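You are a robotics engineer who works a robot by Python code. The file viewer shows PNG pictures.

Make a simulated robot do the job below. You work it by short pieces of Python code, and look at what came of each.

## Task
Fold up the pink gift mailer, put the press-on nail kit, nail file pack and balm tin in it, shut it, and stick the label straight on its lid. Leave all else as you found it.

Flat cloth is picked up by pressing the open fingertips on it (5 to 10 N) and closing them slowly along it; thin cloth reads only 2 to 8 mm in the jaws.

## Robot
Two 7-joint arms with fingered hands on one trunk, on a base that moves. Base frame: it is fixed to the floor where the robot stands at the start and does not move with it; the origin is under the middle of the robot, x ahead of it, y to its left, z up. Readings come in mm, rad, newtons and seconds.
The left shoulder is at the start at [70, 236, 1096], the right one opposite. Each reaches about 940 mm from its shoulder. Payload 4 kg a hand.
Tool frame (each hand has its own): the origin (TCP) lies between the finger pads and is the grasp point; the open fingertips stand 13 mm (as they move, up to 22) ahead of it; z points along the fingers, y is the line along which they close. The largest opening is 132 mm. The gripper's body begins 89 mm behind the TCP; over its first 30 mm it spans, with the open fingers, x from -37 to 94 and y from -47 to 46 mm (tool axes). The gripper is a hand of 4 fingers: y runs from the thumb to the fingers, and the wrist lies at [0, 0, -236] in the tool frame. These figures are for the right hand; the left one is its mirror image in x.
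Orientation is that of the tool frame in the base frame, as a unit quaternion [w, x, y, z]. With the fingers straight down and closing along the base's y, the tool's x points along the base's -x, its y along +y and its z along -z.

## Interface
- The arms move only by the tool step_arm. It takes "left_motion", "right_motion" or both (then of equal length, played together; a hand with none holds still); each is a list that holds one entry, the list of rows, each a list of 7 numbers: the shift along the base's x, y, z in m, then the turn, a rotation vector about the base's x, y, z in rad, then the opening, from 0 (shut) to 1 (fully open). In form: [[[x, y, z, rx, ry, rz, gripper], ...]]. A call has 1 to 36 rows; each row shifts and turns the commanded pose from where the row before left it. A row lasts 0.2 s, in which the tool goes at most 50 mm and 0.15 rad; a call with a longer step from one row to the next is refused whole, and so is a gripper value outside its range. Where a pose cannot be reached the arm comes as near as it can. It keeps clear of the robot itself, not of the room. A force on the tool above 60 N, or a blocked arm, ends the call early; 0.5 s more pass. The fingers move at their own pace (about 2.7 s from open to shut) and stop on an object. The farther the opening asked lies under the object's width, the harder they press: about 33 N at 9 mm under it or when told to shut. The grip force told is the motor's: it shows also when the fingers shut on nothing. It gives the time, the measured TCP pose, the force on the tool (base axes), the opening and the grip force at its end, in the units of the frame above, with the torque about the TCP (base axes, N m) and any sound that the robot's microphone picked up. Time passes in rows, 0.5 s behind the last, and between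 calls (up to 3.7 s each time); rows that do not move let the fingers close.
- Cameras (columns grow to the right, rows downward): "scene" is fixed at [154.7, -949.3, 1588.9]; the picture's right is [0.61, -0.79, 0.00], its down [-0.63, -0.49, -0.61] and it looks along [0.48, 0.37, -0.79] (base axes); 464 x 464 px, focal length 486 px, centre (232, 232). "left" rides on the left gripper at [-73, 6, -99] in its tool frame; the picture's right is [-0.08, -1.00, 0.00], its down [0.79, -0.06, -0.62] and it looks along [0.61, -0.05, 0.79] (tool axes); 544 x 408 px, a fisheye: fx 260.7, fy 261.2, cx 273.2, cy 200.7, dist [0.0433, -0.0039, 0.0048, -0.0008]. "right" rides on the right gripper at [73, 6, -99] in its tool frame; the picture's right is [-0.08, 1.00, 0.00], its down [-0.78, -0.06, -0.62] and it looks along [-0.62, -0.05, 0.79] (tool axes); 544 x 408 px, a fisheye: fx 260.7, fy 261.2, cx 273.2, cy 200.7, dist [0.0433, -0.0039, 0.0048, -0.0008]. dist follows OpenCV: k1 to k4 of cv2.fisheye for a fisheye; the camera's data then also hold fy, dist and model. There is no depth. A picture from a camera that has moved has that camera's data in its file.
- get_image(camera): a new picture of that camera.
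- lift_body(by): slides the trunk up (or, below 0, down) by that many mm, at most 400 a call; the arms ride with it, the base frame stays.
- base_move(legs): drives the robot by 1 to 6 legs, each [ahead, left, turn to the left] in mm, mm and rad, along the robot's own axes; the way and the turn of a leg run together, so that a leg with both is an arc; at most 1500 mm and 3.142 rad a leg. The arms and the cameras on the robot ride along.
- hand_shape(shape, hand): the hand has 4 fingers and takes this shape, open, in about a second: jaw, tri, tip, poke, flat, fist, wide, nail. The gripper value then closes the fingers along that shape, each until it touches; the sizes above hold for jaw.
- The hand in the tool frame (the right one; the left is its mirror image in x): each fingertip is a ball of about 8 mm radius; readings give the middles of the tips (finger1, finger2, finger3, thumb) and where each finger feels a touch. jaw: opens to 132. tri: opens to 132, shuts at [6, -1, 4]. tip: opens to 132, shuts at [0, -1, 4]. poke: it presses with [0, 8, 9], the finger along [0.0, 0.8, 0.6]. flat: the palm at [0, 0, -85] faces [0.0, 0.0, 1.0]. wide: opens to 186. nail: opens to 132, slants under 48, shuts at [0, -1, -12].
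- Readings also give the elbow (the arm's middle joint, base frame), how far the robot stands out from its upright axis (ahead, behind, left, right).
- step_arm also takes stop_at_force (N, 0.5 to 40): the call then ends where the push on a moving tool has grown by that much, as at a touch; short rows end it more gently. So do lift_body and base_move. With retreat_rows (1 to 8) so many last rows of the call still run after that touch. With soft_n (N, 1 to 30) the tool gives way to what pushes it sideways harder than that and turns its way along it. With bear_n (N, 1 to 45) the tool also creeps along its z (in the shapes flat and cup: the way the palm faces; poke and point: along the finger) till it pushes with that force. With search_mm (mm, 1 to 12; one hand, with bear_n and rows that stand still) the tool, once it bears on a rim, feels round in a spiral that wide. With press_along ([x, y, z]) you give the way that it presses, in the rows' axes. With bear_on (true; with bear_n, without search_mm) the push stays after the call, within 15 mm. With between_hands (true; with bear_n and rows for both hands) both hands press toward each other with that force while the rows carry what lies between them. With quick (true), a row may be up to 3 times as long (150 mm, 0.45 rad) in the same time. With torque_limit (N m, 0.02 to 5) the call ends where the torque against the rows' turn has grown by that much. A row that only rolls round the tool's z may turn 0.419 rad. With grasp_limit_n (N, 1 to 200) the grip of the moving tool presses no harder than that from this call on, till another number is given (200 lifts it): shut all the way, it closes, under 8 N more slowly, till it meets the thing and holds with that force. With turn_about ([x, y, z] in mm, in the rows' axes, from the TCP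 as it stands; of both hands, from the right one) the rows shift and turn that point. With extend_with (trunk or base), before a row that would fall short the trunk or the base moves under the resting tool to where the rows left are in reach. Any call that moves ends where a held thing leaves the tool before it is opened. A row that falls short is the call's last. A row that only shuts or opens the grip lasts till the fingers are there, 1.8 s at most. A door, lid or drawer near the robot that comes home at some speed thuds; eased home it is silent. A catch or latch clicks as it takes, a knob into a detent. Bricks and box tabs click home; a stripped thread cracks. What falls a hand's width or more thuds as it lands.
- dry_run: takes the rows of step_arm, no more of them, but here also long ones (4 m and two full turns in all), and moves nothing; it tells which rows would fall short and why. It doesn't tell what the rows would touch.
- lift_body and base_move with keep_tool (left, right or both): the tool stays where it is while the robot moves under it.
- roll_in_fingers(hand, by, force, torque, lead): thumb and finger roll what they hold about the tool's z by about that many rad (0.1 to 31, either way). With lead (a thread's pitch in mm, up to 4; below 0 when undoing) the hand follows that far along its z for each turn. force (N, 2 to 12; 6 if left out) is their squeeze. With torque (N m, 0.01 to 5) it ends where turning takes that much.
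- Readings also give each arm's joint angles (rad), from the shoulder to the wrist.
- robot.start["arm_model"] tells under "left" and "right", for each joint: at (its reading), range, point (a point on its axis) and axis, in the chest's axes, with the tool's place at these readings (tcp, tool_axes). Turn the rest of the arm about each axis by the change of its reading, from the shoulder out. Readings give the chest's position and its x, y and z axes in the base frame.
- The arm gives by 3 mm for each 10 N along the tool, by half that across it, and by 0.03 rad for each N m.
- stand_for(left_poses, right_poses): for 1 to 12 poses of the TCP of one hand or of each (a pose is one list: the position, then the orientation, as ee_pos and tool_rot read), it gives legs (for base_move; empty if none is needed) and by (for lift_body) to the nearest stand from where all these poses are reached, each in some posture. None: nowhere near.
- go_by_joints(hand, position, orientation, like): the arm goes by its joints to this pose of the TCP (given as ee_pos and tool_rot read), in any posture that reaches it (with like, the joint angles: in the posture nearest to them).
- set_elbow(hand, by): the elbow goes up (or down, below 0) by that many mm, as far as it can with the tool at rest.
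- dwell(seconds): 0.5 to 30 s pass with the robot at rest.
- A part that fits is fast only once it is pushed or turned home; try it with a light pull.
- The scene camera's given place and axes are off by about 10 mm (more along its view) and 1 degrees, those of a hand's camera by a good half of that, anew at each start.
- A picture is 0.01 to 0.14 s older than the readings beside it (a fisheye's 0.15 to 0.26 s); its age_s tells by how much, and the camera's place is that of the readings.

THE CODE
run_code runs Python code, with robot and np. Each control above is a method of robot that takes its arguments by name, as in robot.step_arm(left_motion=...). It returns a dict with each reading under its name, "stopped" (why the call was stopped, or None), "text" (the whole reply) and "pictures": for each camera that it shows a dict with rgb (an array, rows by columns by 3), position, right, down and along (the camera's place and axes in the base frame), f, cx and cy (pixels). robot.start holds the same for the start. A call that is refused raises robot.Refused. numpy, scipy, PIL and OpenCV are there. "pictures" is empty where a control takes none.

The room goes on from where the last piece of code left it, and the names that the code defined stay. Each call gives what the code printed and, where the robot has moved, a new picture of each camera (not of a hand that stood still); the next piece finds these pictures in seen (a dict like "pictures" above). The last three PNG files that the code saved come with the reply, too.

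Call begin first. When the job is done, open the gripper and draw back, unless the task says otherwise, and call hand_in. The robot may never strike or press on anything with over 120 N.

Request:
begin()

```text
The code runs in /workdir/runs/start0.
time: 0.0
left_ee_pos: [475.9, -94.4, 933.7]
left_tool_rot: [-0.001, 0.0, 1.0, 0.001]
left_force: [-0.6, -0.5, -0.1]
left_ft_torque: [-0.06, 0.02, -0.05]
left_width: 131.9
left_gripper_force: 0.1
left_shape: jaw
left_fingertips: [[-23.5, 74.4, 5.2], [-0.4, 73.5, 3.9], [22.7, 72.9, 4.6], [0.2, -76.8, 3.9]]
left_joint angles: [2.058, -0.073, -1.71, 1.443, -1.461, 0.501, -1.63]
left_elbow: [376.6, 178.9, 1253.4]
right_ee_pos: [324.3, -501.6, 952.8]
right_tool_rot: [-0.001, 0.0, 1.0, 0.001]
right_force: [-0.8, -0.4, -0.8]
right_ft_torque: [0.0, 0.0, -0.01]
right_width: 132.0
right_gripper_force: 0.0
right_shape: jaw
right_fingertips: [[23.5, 73.7, 5.2], [-0.6, 74.0, 4.8], [-22.5, 74.3, 5.2], [0.3, -75.2, 4.4]]
right_joint angles: [0.314, 2.285, -0.305, 2.145, -1.232, 0.6, 0.452]
right_elbow: [30.9, -504.6, 1317.0]
trunk travel left (down, up): [-575.0, 365.0]
robot x, y, heading: [-1.8, -1.3, 0.001]
stands out: [576.0, 288.0, 295.0, 588.0]
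chest position: [2.3, -2.4, 1096.1]
chest axes: [[1.0, 0.0, -0.0026], [0.0, 1.0, 0.0021], [0.0026, -0.0021, 1.0]]
at 0 s; pictures: scene, right, left
```

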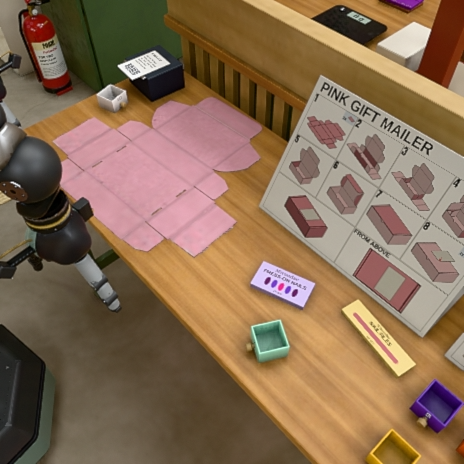

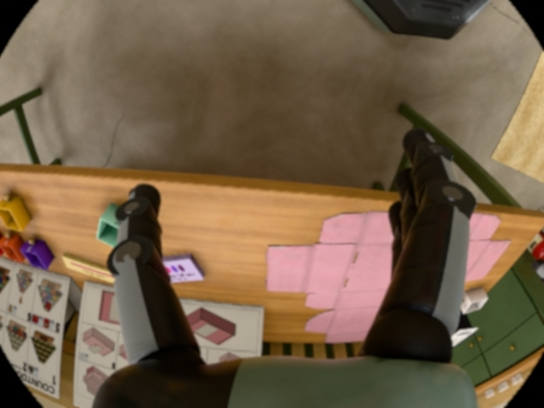

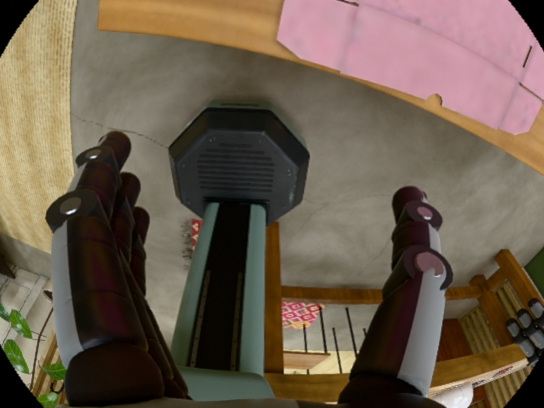

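```python
import numpy as np, cv2, os
from PIL import Image
print(os.getcwd())
for k,v in robot.start.items():
    if k not in('pictures','text'): print(k, v)
for k,p in robot.start['pictures'].items():
    print(k, {a:b for a,b in p.items() if a!='rgb'})
def up(rgb, box=None, s=3, name='a.png'):
    im=Image.fromarray(rgb)
    if box: im=im.crop(box)
    im=im.resize((int(im.width*s),int(im.height*s)),Image.LANCZOS); im.save(name)
P0=robot.start['pictures']
up(P0['scene']['rgb'],(250,60,464,350),4.5,'a.png')
up(P0['scene']['rgb'],(30,30,280,270),4.5,'b.png')
```

```text
/workdir/runs/start0
stopped None
time 0.0
left_ee_pos [475.9, -94.4, 933.7]
left_tool_rot [-0.001, 0.0, 1.0, 0.001]
left_force [-0.6, -0.5, -0.1]
left_ft_torque [-0.06, 0.02, -0.05]
left_width 131.9
left_gripper_force 0.1
left_shape jaw
left_fingertips [[-23.5, 74.4, 5.2], [-0.4, 73.5, 3.9], [22.7, 72.9, 4.6], [0.2, -76.8, 3.9]]
left_joint angles [2.058, -0.073, -1.71, 1.443, -1.461, 0.501, -1.63]
left_elbow [376.6, 178.9, 1253.4]
right_ee_pos [324.3, -501.6, 952.8]
right_tool_rot [-0.001, 0.0, 1.0, 0.001]
right_force [-0.8, -0.4, -0.8]
right_ft_torque [0.0, 0.0, -0.01]
right_width 132.0
right_gripper_force 0.0
right_shape jaw
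right_fingertips [[23.5, 73.7, 5.2], [-0.6, 74.0, 4.8], [-22.5, 74.3, 5.2], [0.3, -75.2, 4.4]]
right_joint angles [0.314, 2.285, -0.305, 2.145, -1.232, 0.6, 0.452]
right_elbow [30.9, -504.6, 1317.0]
trunk travel left (down, up) [-575.0, 365.0]
robot x, y, heading [-1.8, -1.3, 0.001]
stands out [576.0, 288.0, 295.0, 588.0]
chest position [2.3, -2.4, 1096.1]
chest axes [[1.0, 0.0, -0.0026], [0.0, 1.0, 0.0021], [0.0026, -0.0021, 1.0]]
arm_model {'left': {'at': [2.05705, -0.07278, -1.7099, 1.44426, -1.46014, 0.50178, -1.63066], 'range': [[-1.15192, 2.96706], [-0.40143, 2.56563], [-2.56563, 2.56563], [0.03491, 2.51327], [-1.46608, 1.46608], [-2.00713, 2.00713], [-3.00197, 3.00197]], 'point': [[67.2, 164.6, 0.1], [67.2, 237.8, 0.0], [158.9, 230.3, 48.8], [373.1, 181.9, 157.8], [432.1, -93.6, 146.7], [470.0, -91.5, 78.1], [470.2, -91.6, 23.1]], 'axis': [[0.0, -1.0, 0.0021], [-0.4695, 0.0019, 0.8829], [-0.8806, 0.0717, -0.4684], [0.4739, 0.1365, -0.8699], [-0.8733, -0.0536, -0.4842], [-0.0598, 0.9982, -0.0028], [-0.0038, 0.0026, 1.0]], 'slides': [False, False, False, False, False, False, False], 'tcp': [470.9, -92.1, -158.3], 'tool_axes': [[-1.0, 0.0, -0.0038], [0.0, 1.0, -0.0026], [0.0038, -0.0026, -1.0]]}, 'right': {'at': [0.31364, 2.28516, -0.30613, 2.14414, -1.23238, 0.60004, 0.45239], 'range': [[-1.15192, 2.96706], [-0.40143, 2.56563], [-2.56563, 2.56563], [0.03491, 2.51327], [-1.46608, 1.46608], [-2.00713, 2.00713], [-3.00197, 3.00197]], 'point': [[67.2, -160.0, 0.8], [67.2, -233.2, 0.9], [45.9, -311.8, 66.0], [27.1, -501.4, 220.3], [299.2, -456.4, 162.2], [318.9, -496.5, 97.6], [319.1, -496.6, 42.6]], 'axis': [[0.0, -1.0, 0.0021], [-0.9504, -0.0006, -0.311], [-0.2037, -0.7542, 0.6243], [0.0625, 0.6263, 0.7771], [0.3588, -0.7406, 0.5681], [0.8992, 0.4375, 0.0023], [0.0039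, -0.0028, -1.0]], 'slides': [False, False, False, False, False, False, False], 'tcp': [319.8, -497.1, -138.7], 'tool_axes': [[-1.0, -0.0005, -0.0039], [-0.0005, 1.0, -0.0028], [0.0039, -0.0028, -1.0]]}}
scene {'position': array([ 154.7, -949.3, 1588.9]), 'right': array([ 0.6137, -0.7896,  0.    ]), 'down': array([-0.627 , -0.4873, -0.6078]), 'along': array([ 0.4799,  0.373 , -0.7941]), 'f': 485.8, 'cx': 232.0, 'cy': 232.0, 'age_s': 0.061}
right {'position': array([ 251.7, -496. , 1050.3]), 'right': array([0.0762, 0.9971, 0.0022]), 'down': array([ 0.7863, -0.0615,  0.6148]), 'along': array([ 0.6131, -0.045 , -0.7887]), 'f': 260.7, 'cx': 273.2, 'cy': 200.7, 'fy': 261.2, 'dist': array([ 0.0433, -0.0039,  0.0048, -0.0008]), 'model': 'fisheye', 'age_s': 0.228}
left {'position': array([ 549.4,  -91. , 1033.5]), 'right': array([ 0.0785, -0.9969, -0.0028]), 'down': array([-0.7847, -0.0637,  0.6165]), 'along': array([-0.6149, -0.0462, -0.7873]), 'f': 260.7, 'cx': 273.2, 'cy': 200.7, 'fy': 261.2, 'dist': array([ 0.0433, -0.0039,  0.0048, -0.0008]), 'model': 'fisheye', 'age_s': 0.227}
at 0 s; pictures: a.png, b.png
```

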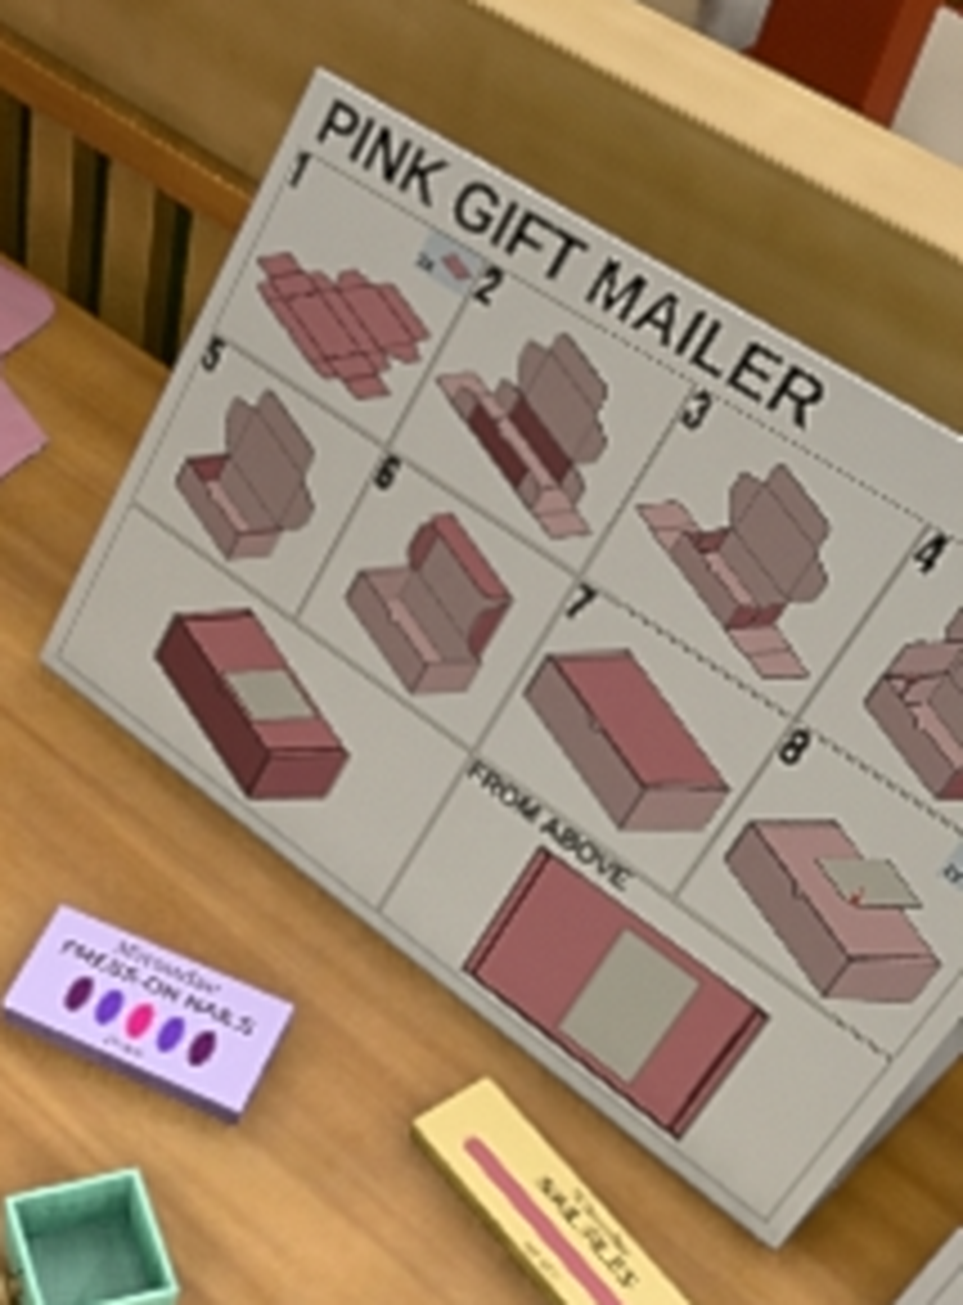

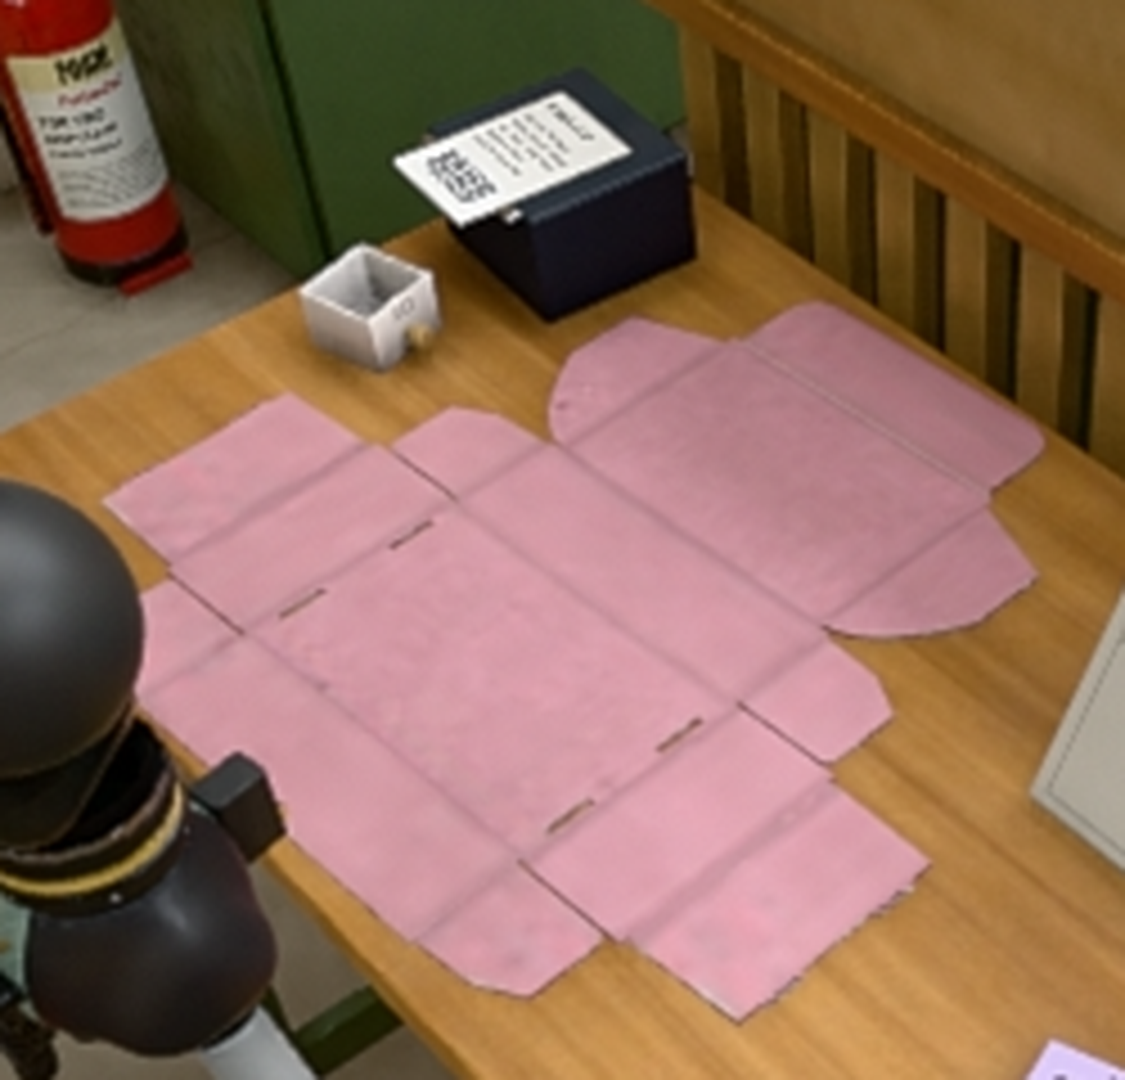

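```python
import time
from scipy.spatial.transform import Rotation as Rot
def ray(c,u,v):
    x=(u-c['cx'])/c['f']; y=(v-c['cy'])/c.get('fy',c['f'])
    if c.get('model')=='fisheye':
        td=np.hypot(x,y); k=c['dist']; t=td
        for _ in range(20):
            f=t*(1+k[0]*t**2+k[1]*t**4+k[2]*t**6+k[3]*t**8)-td
            df=1+3*k[0]*t**2+5*k[1]*t**4+7*k[2]*t**6+9*k[3]*t**8
            t-=f/df
        s=np.sin(t)/max(td,1e-9)
        d=np.array([x*s,y*s,np.cos(t)])
    else:
        d=np.array([x,y,1.]); d/=np.linalg.norm(d)
    return d[0]*c['right']+d[1]*c['down']+d[2]*c['along']
def proj(c,P):
    P=np.asarray(P,float); D=P-c['position']
    x=D@c['right']; y=D@c['down']; z=D@c['along']
    if c.get('model')=='fisheye':
        r=np.hypot(x,y); t=np.arctan2(r,z); k=c['dist']
        td=t*(1+k[0]*t**2+k[1]*t**4+k[2]*t**6+k[3]*t**8)
        s=td/np.maximum(r,1e-9)
        return np.stack([c['cx']+c['f']*x*s, c['cy']+c['fy']*y*s],-1)
    return np.stack([c['cx']+c['f']*x/z, c['cy']+c['f']*y/z],-1)
def onz(c,u,v,z):
    d=ray(c,u,v); return c['position']+d*(z-c['position'][2])/d[2]
def tri(obs):
    A=np.zeros((3,3)); b=np.zeros(3)
    for c,u,v in obs:
        d=ray(c,u,v); M=np.eye(3)-np.outer(d,d); A+=M; b+=M@c['position']
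    p=np.linalg.solve(A,b)
    e=[np.linalg.norm(np.cross(p-c['position'],ray(c,u,v))) for c,u,v in obs]
    return p.round(1),np.round(e,1)
def ortho(c,xr,yr,z,s=2,name=None,grid=50):
    # picture up = +x, left = +y
    xs=np.arange(xr[1],xr[0],-1/s); ys=np.arange(yr[1],yr[0],-1/s)
    X,Y=np.meshgrid(xs,ys,indexing='ij')
    uv=proj(c,np.stack([X,Y,np.full_like(X,z)],-1)).astype(np.float32)
    im=cv2.remap(c['rgb'],uv[...,0],uv[...,1],cv2.INTER_CUBIC)
    im=np.ascontiguousarray(im)
    if grid:
        ov=im.copy()
        for x in np.arange(np.ceil(xr[0]/grid)*grid,xr[1],grid):
            r=int(round((xr[1]-x)*s)); cv2.line(ov,(0,r),(im.shape[1],r),(0,255,255),1); cv2.putText(im,str(int(x)),(2,r-2),0,0.45,(0,0,255),1); cv2.putText(ov,str(int(x)),(2,r-2),0,0.45,(0,0,255),1)
        for y in np.arange(np.ceil(yr[0]/grid)*grid,yr[1],grid):
            r=int(round((yr[1]-y)*s)); cv2.line(ov,(r,0),(r,im.shape[0]),(0,255,255),1); cv2.putText(im,str(int(y)),(r+2,12),0,0.45,(0,0,255),1); cv2.putText(ov,str(int(y)),(r+2,12),0,0.45,(0,0,255),1)
        im=cv2.addWeighted(im,0.7,ov,0.3,0)
    if name: Image.fromarray(im).save(name)
    return im
S,Rr,Ll=P0['scene'],P0['right'],P0['left']
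print(tri([(S,30+738/4.5,30+1020/4.5),(Rr,268,246)]))
print(tri([(S,30+930/4.5,30+865/4.5),(Rr,267,291)]))
print(tri([(S,30+530/4.5,30+995/4.5),(Rr,324,219),(Ll,528,131)]))
up(Rr['rgb'],None,2.5,'a.png'); up(Ll['rgb'],None,2.5,'b.png')
```

```text
(array([ 562.2, -531.8,  760.6]), array([6.8, 6.8]))
(array([ 686.2, -546.5,  766.2]), array([8.4, 8.4]))
(array([ 502.1, -450.2,  773.9]), array([9. , 8.8, 3.2]))
at 0 s; pictures: a.png, b.png
```

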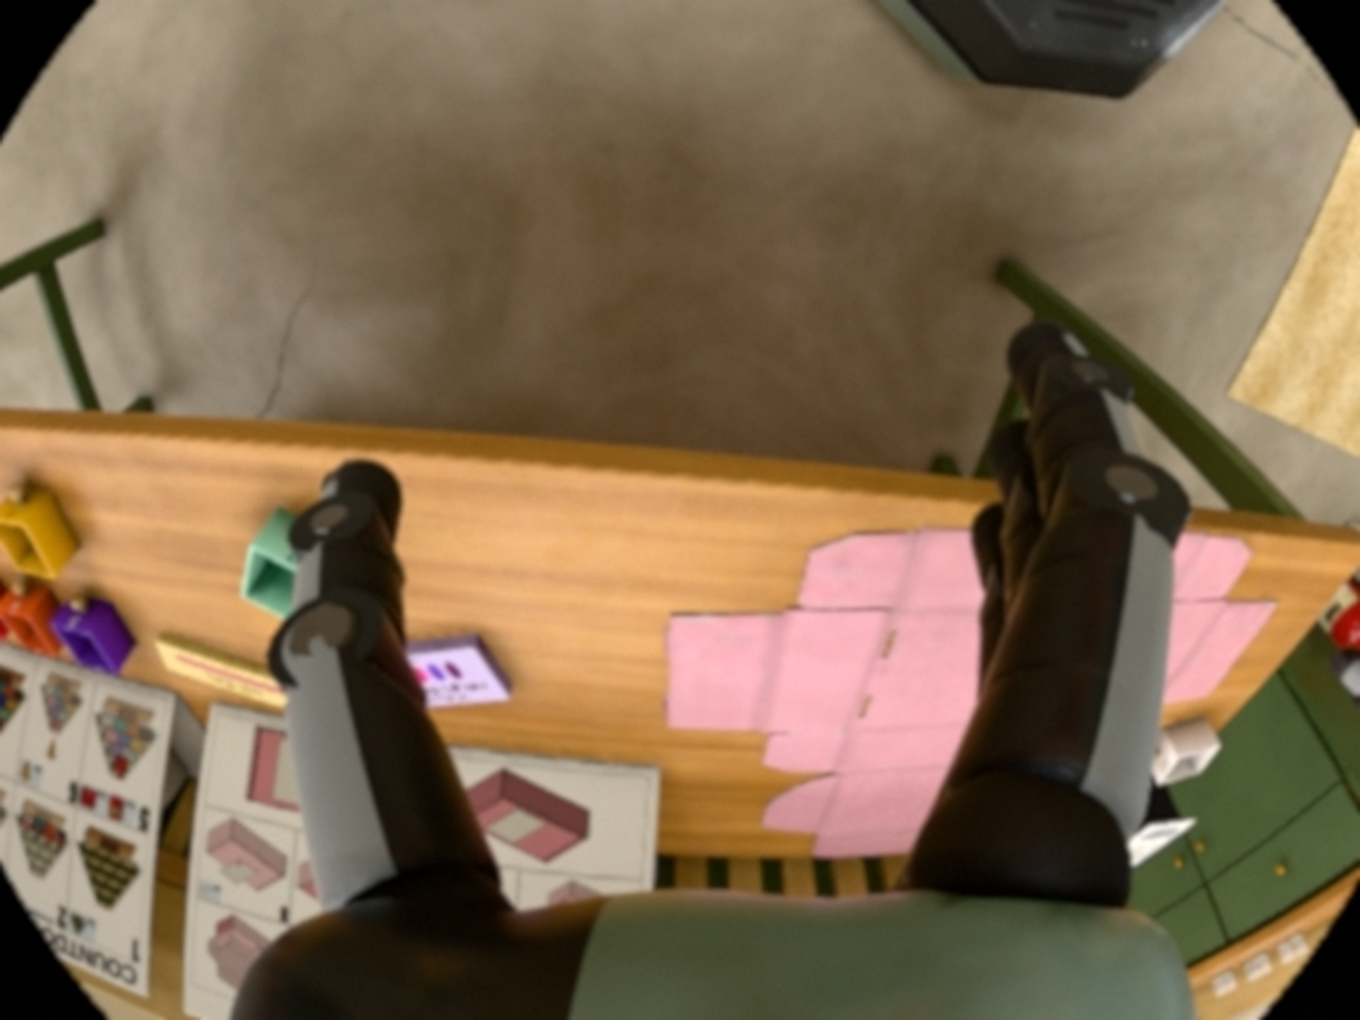

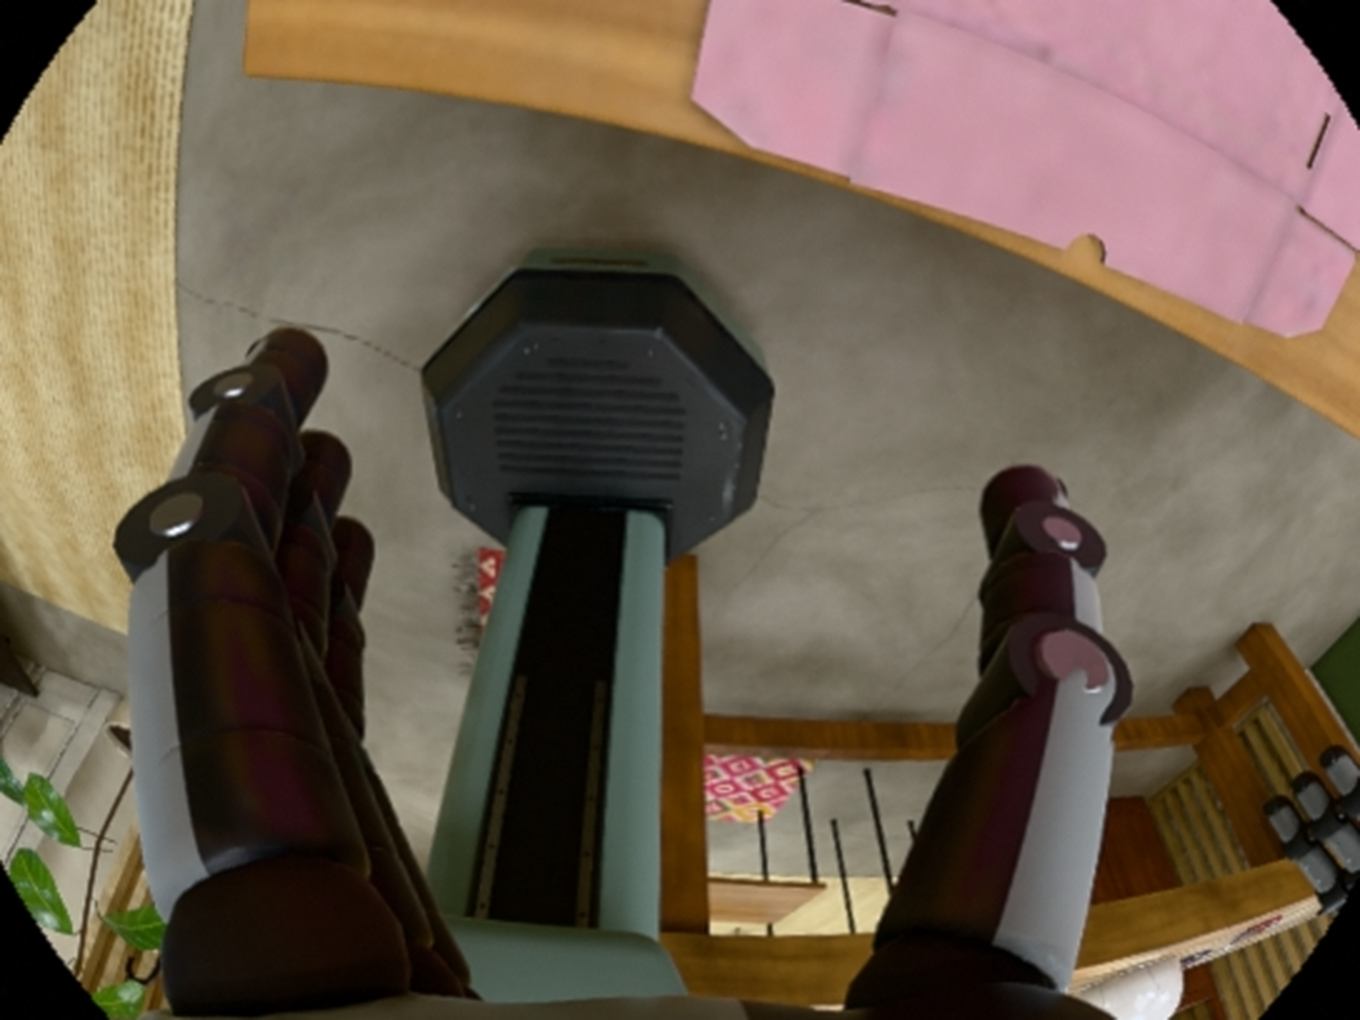

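```python
ortho(S,(400,1050),(-1200,150),762,1.1,'a.png');
ortho(Rr,(400,1050),(-1200,150),762,1.1,'b.png');
ortho(Ll,(400,700),(-600,150),762,1.5,'c.png');
```

```text
at 0 s; pictures: a.png, b.png, c.png
```

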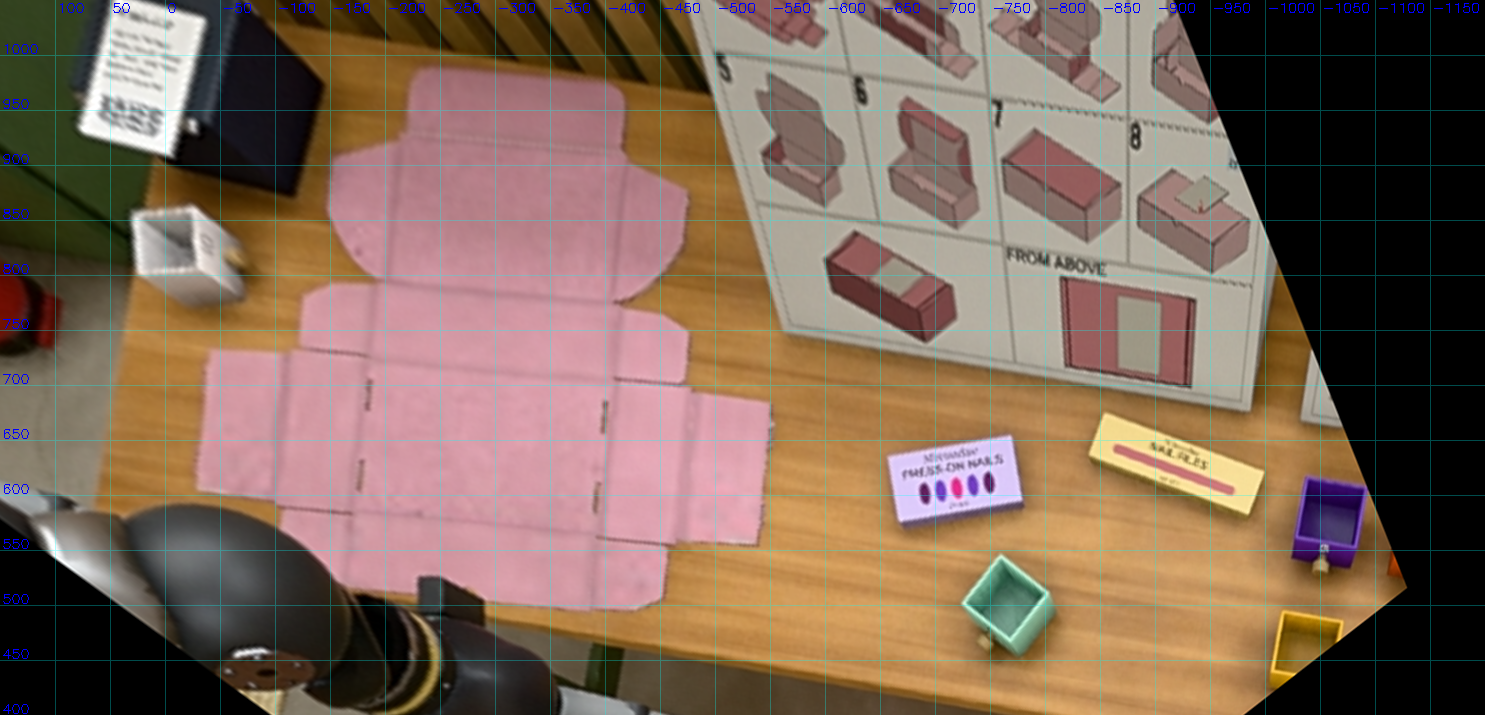

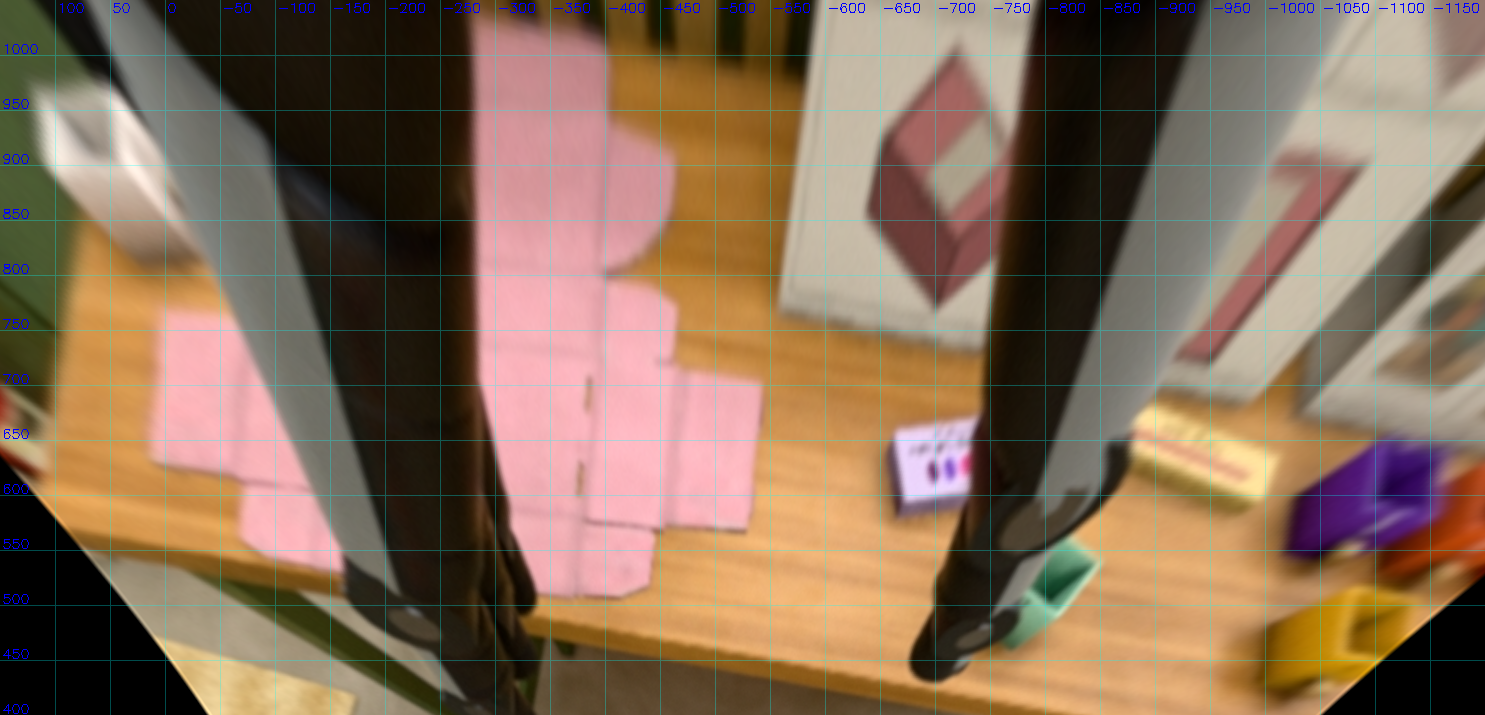

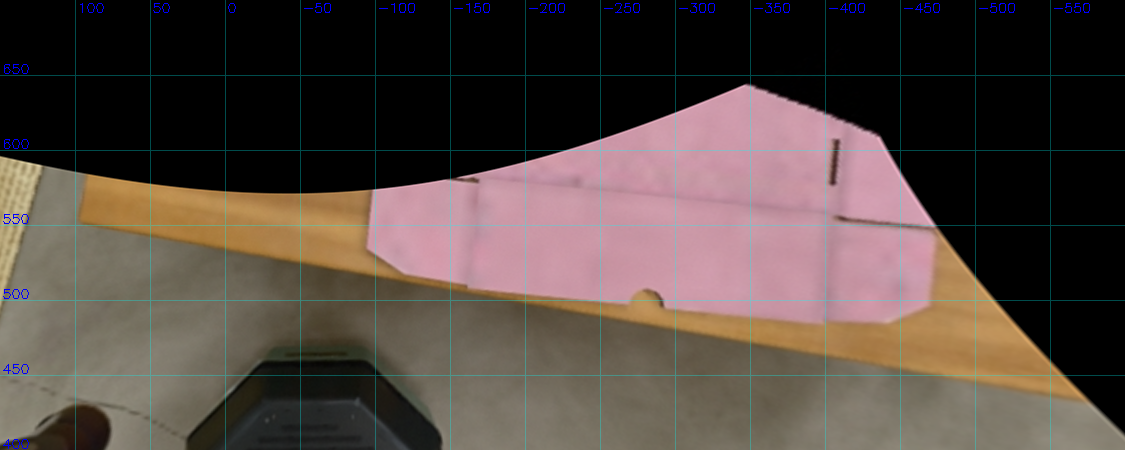

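```python
ST=dict(robot.start)
def upd(r):
    global ST
    for k,v in r.items():
        if k not in ('pictures',): ST[k]=v
    return r
def q2R(q): return Rot.from_quat([q[1],q[2],q[3],q[0]]).as_matrix()
def R2q(R):
    q=Rot.from_matrix(R).as_quat(); return [float(q[3]),float(q[0]),float(q[1]),float(q[2])]
def pose(h): return np.array(ST[h+'_ee_pos'],float), q2R(ST[h+'_tool_rot'])
def Rx(a): return Rot.from_euler('x',a,degrees=True).as_matrix()
def Ry(a): return Rot.from_euler('y',a,degrees=True).as_matrix()
def Rz(a): return Rot.from_euler('z',a,degrees=True).as_matrix()
RD=np.diag([-1.,1,-1])
G={'left':1.0,'right':1.0}
def seg(p0,R0,p1,R1,g,step=40,astep=0.13,n=None):
    rv=Rot.from_matrix(R1@R0.T).as_rotvec(); d=np.asarray(p1,float)-p0
    if n is None: n=max(1,int(np.ceil(np.linalg.norm(d)/step)),int(np.ceil(np.linalg.norm(rv)/astep)))
    return [[*map(float,d/n/1000),*map(float,rv/n),float(g)] for _ in range(n)]
def brief(h=None):
    for hh in ([h] if h else ['left','right']):
        p,R=pose(hh)
        print(hh,p,'z',R[:,2].round(2),'y',R[:,1].round(2),'F',ST[hh+'_force'],'w',ST[hh+'_width'],'gf',ST[hh+'_gripper_force'])
    if ST.get('stopped'): print('STOPPED:',ST['stopped'])
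def mv(h,p=None,R=None,g=None,d=None,step=40,astep=0.13,dry=False,quiet=False,**kw):
    p0,R0=pose(h)
    if d is not None: p=p0+np.asarray(d,float)
    if p is None: p=p0
    if R is None: R=R0
    if g is None: g=G[h]
    rows=seg(p0,R0,p,R,g,step,astep)
    if dry:
        r=robot.dry_run(**{h+'_motion':[seg(p0,R0,p,R,g,n=min(len(rows),12))]}); print(r['text']); return r
    G[h]=g
    for i in range(0,len(rows),36):
        r=upd(robot.step_arm(**{h+'_motion':[rows[i:i+36]]},**kw))
        if r['stopped']: break
    if not quiet: brief(h)
    return r
r=mv('left',[480,-120,1100],Ry(-55)@RD,dry=True)
r=mv('left',[480,-120,1100],Ry(-55)@RD)
print(r['text']); print(r.keys())
```

```text
every row is in reach
left fingertips at the last pose, as now bent (base frame): [[496.0, -47.0, 1117.0], [483.0, -47.0, 1098.0], [470.0, -47.0, 1080.0], [482.0, -197.0, 1099.0]]
left [ 479.9 -123.1 1100.1] z [ 0.82 -0.   -0.57] y [ 0.  1. -0.] F [-0.7, -0.2, -0.4] w 131.9 gf 0.1
time: 2.1
left_ee_pos: [479.9, -123.1, 1100.1]
left_tool_rot: [0.462, 0.0, 0.887, -0.001]
left_force: [-0.7, -0.2, -0.4]
left_ft_torque: [0.03, 0.01, 0.0]
left_width: 131.9
left_gripper_force: 0.1
left_shape: jaw
left_fingertips: [[-23.5, 74.4, 5.2], [-0.4, 73.5, 3.9], [22.7, 72.9, 4.6], [0.2, -76.8, 3.9]]
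left_joint angles: [2.721, -0.194, -1.768, 1.894, -1.29, 0.101, -1.056]
left_elbow: [211.8, 138.2, 1399.8]
right_ee_pos: [323.8, -501.8, 952.6]
right_tool_rot: [-0.001, 0.0, 1.0, 0.001]
right_force: [-0.1, 0.1, 0.1]
right_ft_torque: [0.0, -0.02, 0.02]
right_width: 132.0
right_gripper_force: 0.0
right_shape: jaw
right_fingertips: [[23.5, 73.7, 5.2], [-0.6, 74.0, 4.8], [-22.5, 74.3, 5.2], [0.3, -75.2, 4.4]]
right_joint angles: [0.307, 2.285, -0.302, 2.142, -1.234, 0.602, 0.452]
right_elbow: [32.0, -503.6, 1315.1]
left joints allow a turn about the tool's z of: [0.524, -4.014]
trunk travel left (down, up): [-575.0, 365.0]
robot x, y, heading: [-1.8, -1.3, 0.001]
stands out: [510.0, 288.0, 301.0, 588.0]
chest position: [1.7, -3.0, 1094.0]
chest axes: [[1.0, 0.0, -0.0016], [0.0, 1.0, 0.0025], [0.0016, -0.0025, 1.0]]
dict_keys(['stopped', 'text', 'time', 'left_ee_pos', 'left_tool_rot', 'left_force', 'left_ft_torque', 'left_width', 'left_gripper_force', 'left_shape', 'left_fingertips', 'left_joint angles', 'left_elbow', 'right_ee_pos', 'right_tool_rot', 'right_force', 'right_ft_torque', 'right_width', 'right_gripper_force', 'right_shape', 'right_fingertips', 'right_joint angles', 'right_elbow', "left joints allow a turn about the tool's z of", 'trunk travel left (down, up)', 'robot x, y, heading', 'stands out', 'chest position', 'chest axes', 'pictures'])
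at 2 s; pictures: scene, left
```

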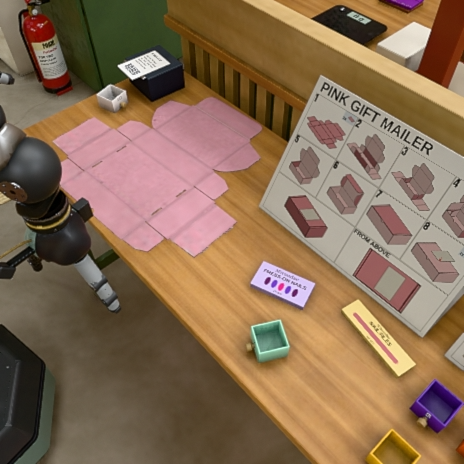

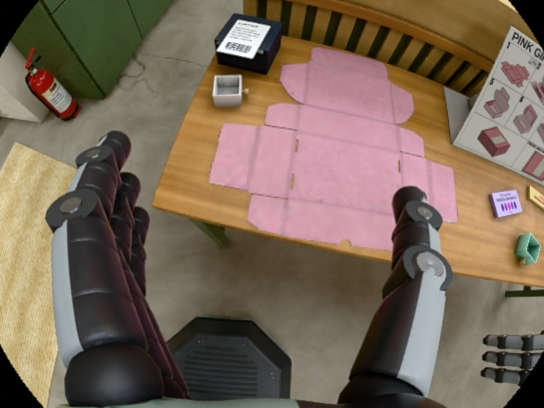

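```python
L1=seen['left']
r=mv('right',[330,-600,1130],RD)
r=mv('right',[400,-900,1130],Rz(-20)@RD)
```

```text
right [ 331.4 -590.1 1112.3] z [ 0.  0. -1.] y [0. 1. 0.] F [0.3, 0.5, 0.9] w 132.0 gf 0.0
right [ 360.4 -716.6 1120.3] z [ 0.01 -0.01 -1.  ] y [ 0.13  0.99 -0.01] F [-0.2, 0.4, -0.1] w 132.0 gf 0.0
at 6 s; pictures: scene, right
```

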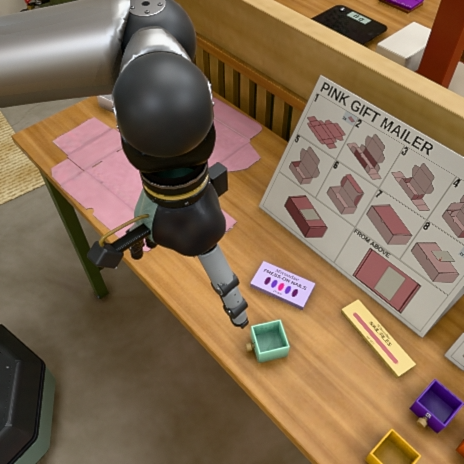

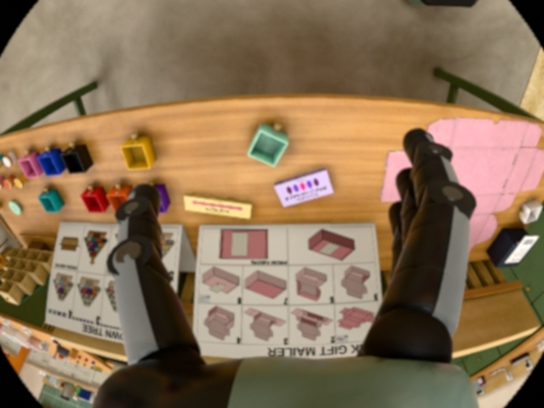

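```python
print(r['text'])
R1=seen['right']
ortho(R1,(100,900),(-2000,-600),775,1.0,'a.png',100);
up(R1['rgb'],(0,110,140,320),6,'b.png')
```

```text
time: 5.9
left_ee_pos: [479.8, -122.7, 1100.3]
left_tool_rot: [0.463, 0.0, 0.886, -0.001]
left_force: [-0.5, 0.5, 0.4]
left_ft_torque: [-0.01, 0.02, -0.01]
left_width: 131.9
left_gripper_force: 0.0
left_shape: jaw
left_fingertips: [[-23.5, 74.4, 5.2], [-0.4, 73.5, 3.9], [22.7, 72.9, 4.6], [0.2, -76.8, 3.9]]
left_joint angles: [2.723, -0.192, -1.766, 1.899, -1.292, 0.099, -1.051]
left_elbow: [210.7, 139.0, 1395.8]
right_ee_pos: [360.4, -716.6, 1120.3]
right_tool_rot: [0.004, 0.066, 0.998, -0.005]
right_force: [-0.2, 0.4, -0.1]
right_ft_torque: [0.03, 0.01, 0.0]
right_width: 132.0
right_gripper_force: 0.0
right_shape: jaw
right_fingertips: [[23.5, 73.7, 5.2], [-0.6, 74.0, 4.8], [-22.5, 74.3, 5.2], [0.3, -75.2, 4.4]]
right_joint angles: [-0.485, 2.567, -0.661, 0.836, -1.445, 1.475, -0.586]
right_elbow: [226.3, -442.0, 1333.6]
right hand out of reach, approached as far as the arm can: row 4 (row 4: joint 2, 5 at its end (1 is at the shoulder); short by 30.0 mm and 0.052 rad)
right joints allow a turn about the tool's z of: [3.491, -2.443]
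trunk travel left (down, up): [-575.0, 365.0]
robot x, y, heading: [-1.9, -1.2, 0.001]
stands out: [510.0, 288.0, 300.0, 805.0]
chest position: [2.7, -3.2, 1095.0]
chest axes: [[1.0, 0.0001, -0.0023], [-0.0001, 1.0, 0.0025], [0.0023, -0.0025, 1.0]]
at 6 s; pictures: a.png, b.png
```

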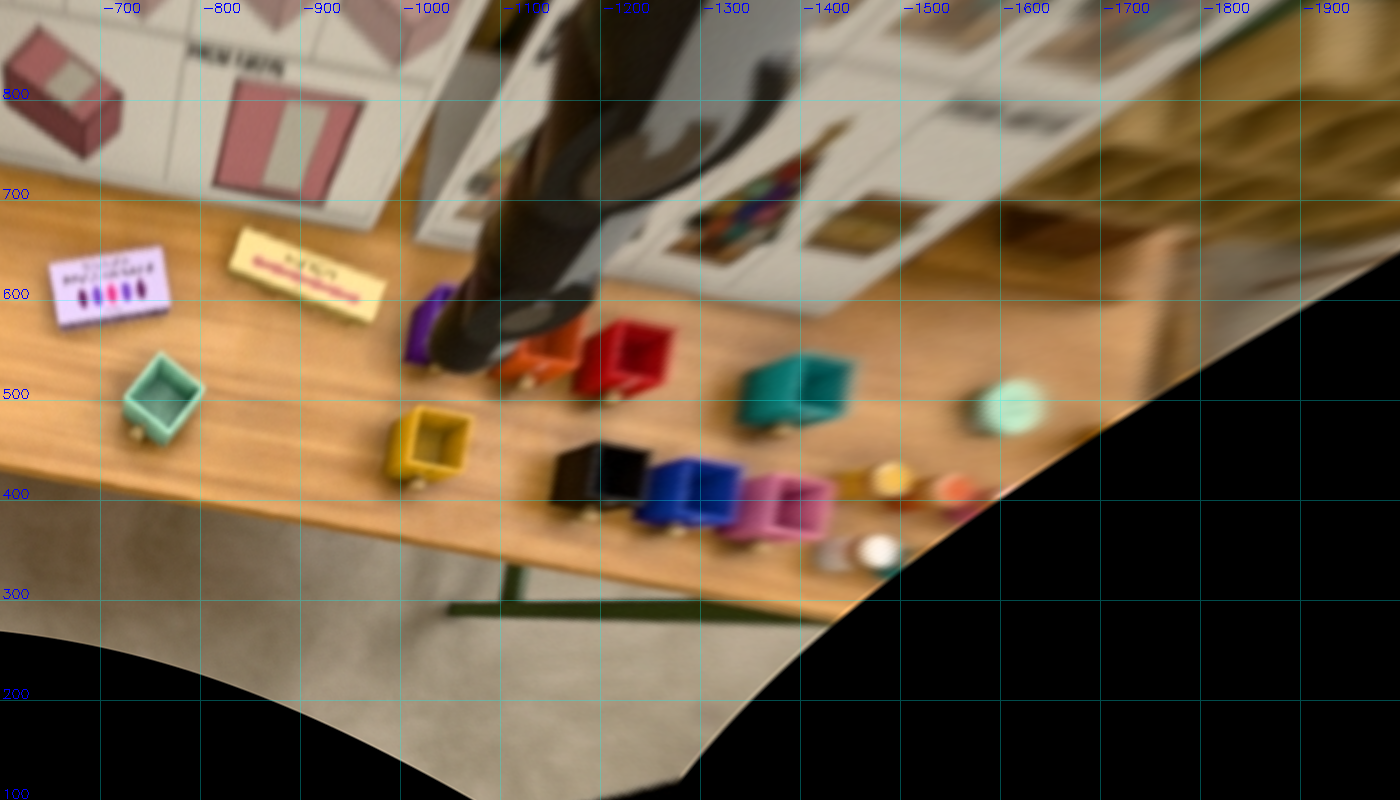

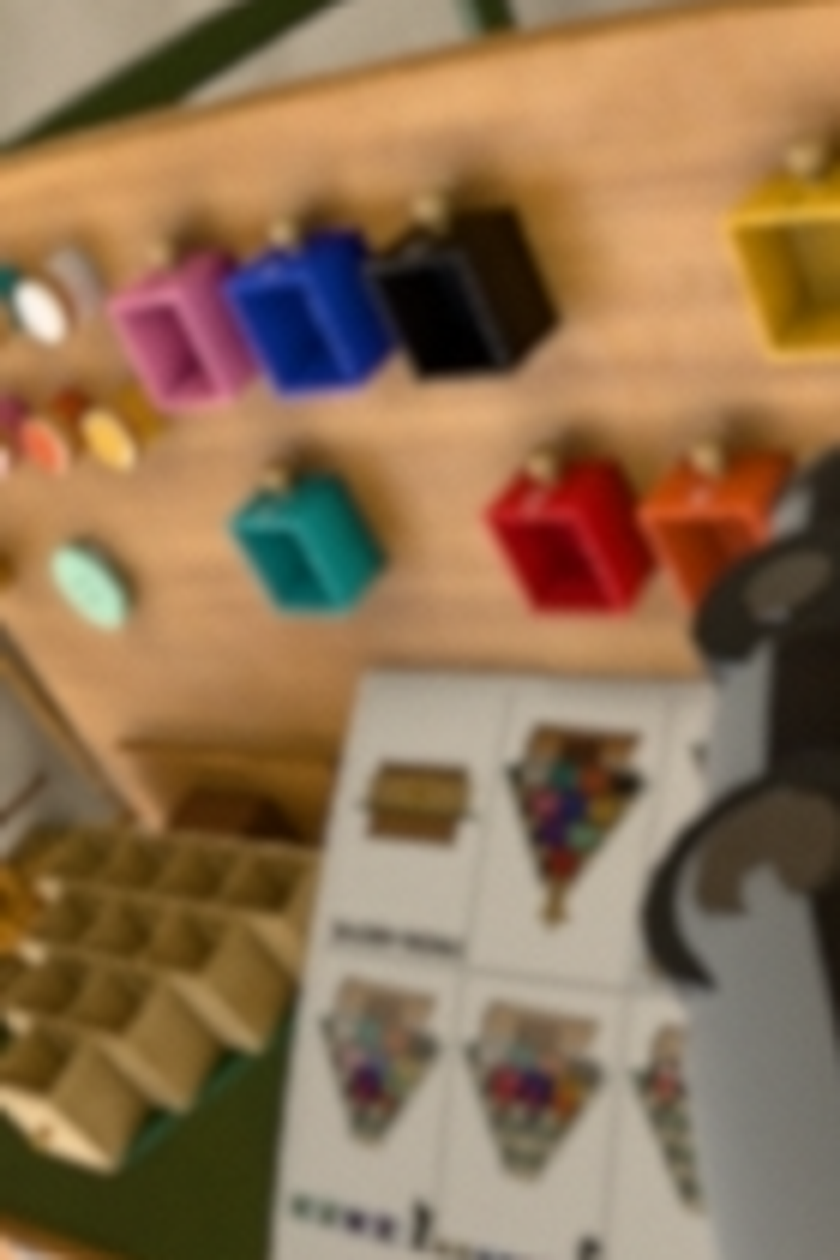

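```python
AM=robot.start['arm_model']
def fk_chest(h,q,full=False):
    m=AM[h]; R=np.eye(3); t=np.zeros(3); pts=[]; axs=[]
    for i in range(7):
        a=np.array(m['axis'][i]); a=a/np.linalg.norm(a); p=np.array(m['point'][i])
        pts.append(R@p+t); axs.append(R@a)
        Ri=Rot.from_rotvec(a*(q[i]-m['at'][i])).as_matrix()
        t=t+R@(p-Ri@p); R=R@Ri
    tcp=R@np.array(m['tcp'])+t; Rt=R@np.array(m['tool_axes']).T
    return (tcp,Rt,np.array(pts),np.array(axs)) if full else (tcp,Rt)
def chest(): return np.array(ST['chest position']), np.array(ST['chest axes']).T
def fk(h,q,ch=None):
    c,C=ch or chest(); p,R,pts,ax=fk_chest(h,q,True); return c+C@p, C@R, c+pts@C.T
for h in ('left','right'):
    p,R,pts=fk(h,ST[h+'_joint angles']); print(p.round(1),ST[h+'_ee_pos'],pts[3].round(),ST[h+'_elbow']); print(R.round(2))
def ik(h,p,R,q0,ch=None,it=60):
    c,C=ch or chest(); pc=C.T@(np.asarray(p,float)-c); Rc=C.T@R
    rg=np.array(AM[h]['range']); mid=rg.mean(1); half=(rg[:,1]-rg[:,0])/2; q=np.array(q0,float)
    for k in range(it):
        t,Rt,pts,ax=fk_chest(h,q,True)
        e=np.r_[(pc-t)/300,Rot.from_matrix(Rc@Rt.T).as_rotvec()]
        J=np.vstack([np.cross(ax,t-pts).T/300,ax.T])
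        Ji=J.T@np.linalg.inv(J@J.T+1e-3*np.eye(6))
        u=(q-mid)/half
        dq=Ji@e+((np.eye(7)-Ji@J)@(-0.25*u**5) if k<it-10 else 0)
        n=np.abs(dq).max()
        if n>0.4: dq*=0.4/n
        q=np.clip(q+dq,rg[:,0],rg[:,1])
    t,Rt=fk_chest(h,q)
    err=np.linalg.norm(pc-t)+200*np.linalg.norm(Rot.from_matrix(Rc@Rt.T).as_rotvec())
    return q,err,np.minimum(q-rg[:,0],rg[:,1]-q).min()
rng=np.random.default_rng(0)
def iks(h,p,R,n=12,ch=None,show=True):
    rg=np.array(AM[h]['range']); out=[]
    for i in range(n):
        q0=ST[h+'_joint angles'] if i==0 else rg[:,0]+(0.15+0.7*rng.random(7))*(rg[:,1]-rg[:,0])
        q,e,m=ik(h,p,R,q0,ch)
        if e<2 and not any(np.abs(q-o[0]).max()<0.3 for o in out): out.append((q,m))
    out.sort(key=lambda o:-o[1])
    if show:
        for q,m in out[:4]: print('  ',q.round(2),'margin',round(m,2),'elbow',fk(h,q,ch)[2][3].round())
        if not out: print('   none')
    return out
r=upd(robot.lift_body(by=200)); brief()
print('L'); iks('left',[450,150,1050],Ry(-40)@RD)
print('R flipped'); iks('right',[450,-250,1050],Ry(-40)@Rz(180)@RD)
print('R'); iks('right',[450,-250,1050],RD);
```

```text
[ 477.8 -119.9 1102.5] [479.8, -122.7, 1100.3] [ 212.  138. 1399.] [210.7, 139.0, 1395.8]
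[[-0.57 -0.    0.82]
 [-0.    1.   -0.  ]
 [-0.82 -0.   -0.57]]
[ 358.1 -714.7 1121.6] [360.4, -716.6, 1120.3] [ 223. -441. 1332.] [226.3, -442.0, 1333.6]
[[-0.99  0.13  0.01]
 [ 0.13  0.99 -0.01]
 [-0.01 -0.01 -1.  ]]
left [ 480.5 -122.5 1299.9] z [ 0.82 -0.   -0.57] y [ 0.  1. -0.] F [-0.7, -0.7, -0.9] w 131.9 gf 0.1
right [ 361.  -717.6 1318.2] z [ 0.01 -0.01 -1.  ] y [ 0.13  0.99 -0.01] F [-0.3, 0.3, -0.2] w 132.0 gf 0.0
L
   none
R flipped
   none
R
   [ 2.15  0.85 -2.08  2.13 -1.33  0.28  1.21] margin 0.14 elbow [ 289. -480. 1418.]
   [-0.73  2.44  0.69  2.15 -1.02  0.36  1.27] margin 0.13 elbow [ 275. -446. 1485.]
at 9 s; pictures: scene, right, left
```

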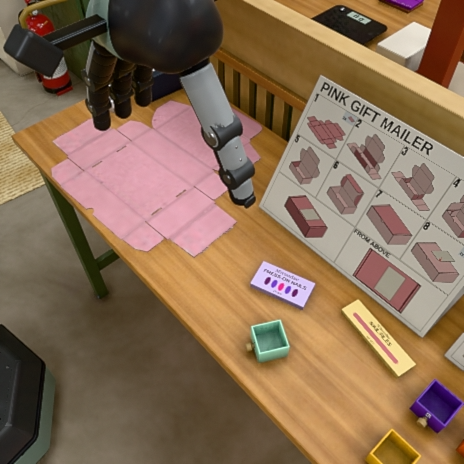

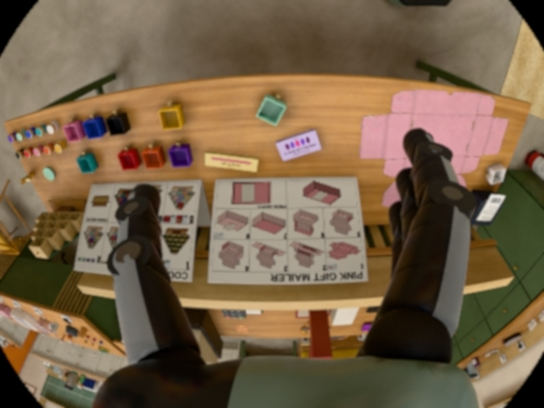

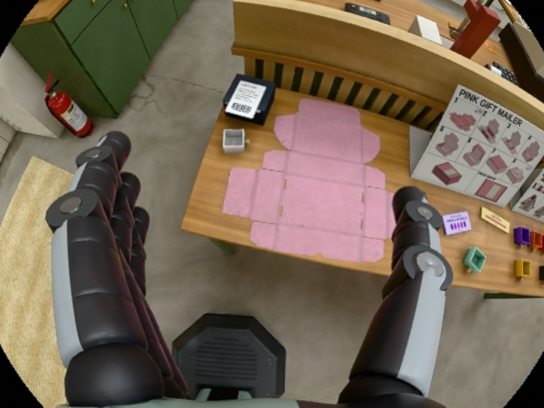

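```python
L2=seen['left']; R2=seen['right']
r=mv('right',[400,-500,1130],RD)
r=upd(robot.base_move(legs=[[0,-600,-0.17]]))
print(ST['robot x, y, heading']); brief()
```

```text
right [ 397.7 -499.9 1131.3] z [ 0. -0. -1.] y [ 0.  1. -0.] F [0.2, 0.7, 0.2] w 132.0 gf 0.1
[-53.6, -587.0, -0.168]
left [ 403.2 -786.4 1300.8] z [ 0.81 -0.14 -0.57] y [ 0.17  0.99 -0.  ] F [-0.5, 0.3, 0.0] w 131.9 gf 0.0
right [  259.7 -1143.7  1132.5] z [ 0. -0. -1.] y [ 0.17  0.99 -0.  ] F [0.4, -0.5, -0.3] w 132.0 gf 0.0
at 15 s; pictures: scene, right, left
```

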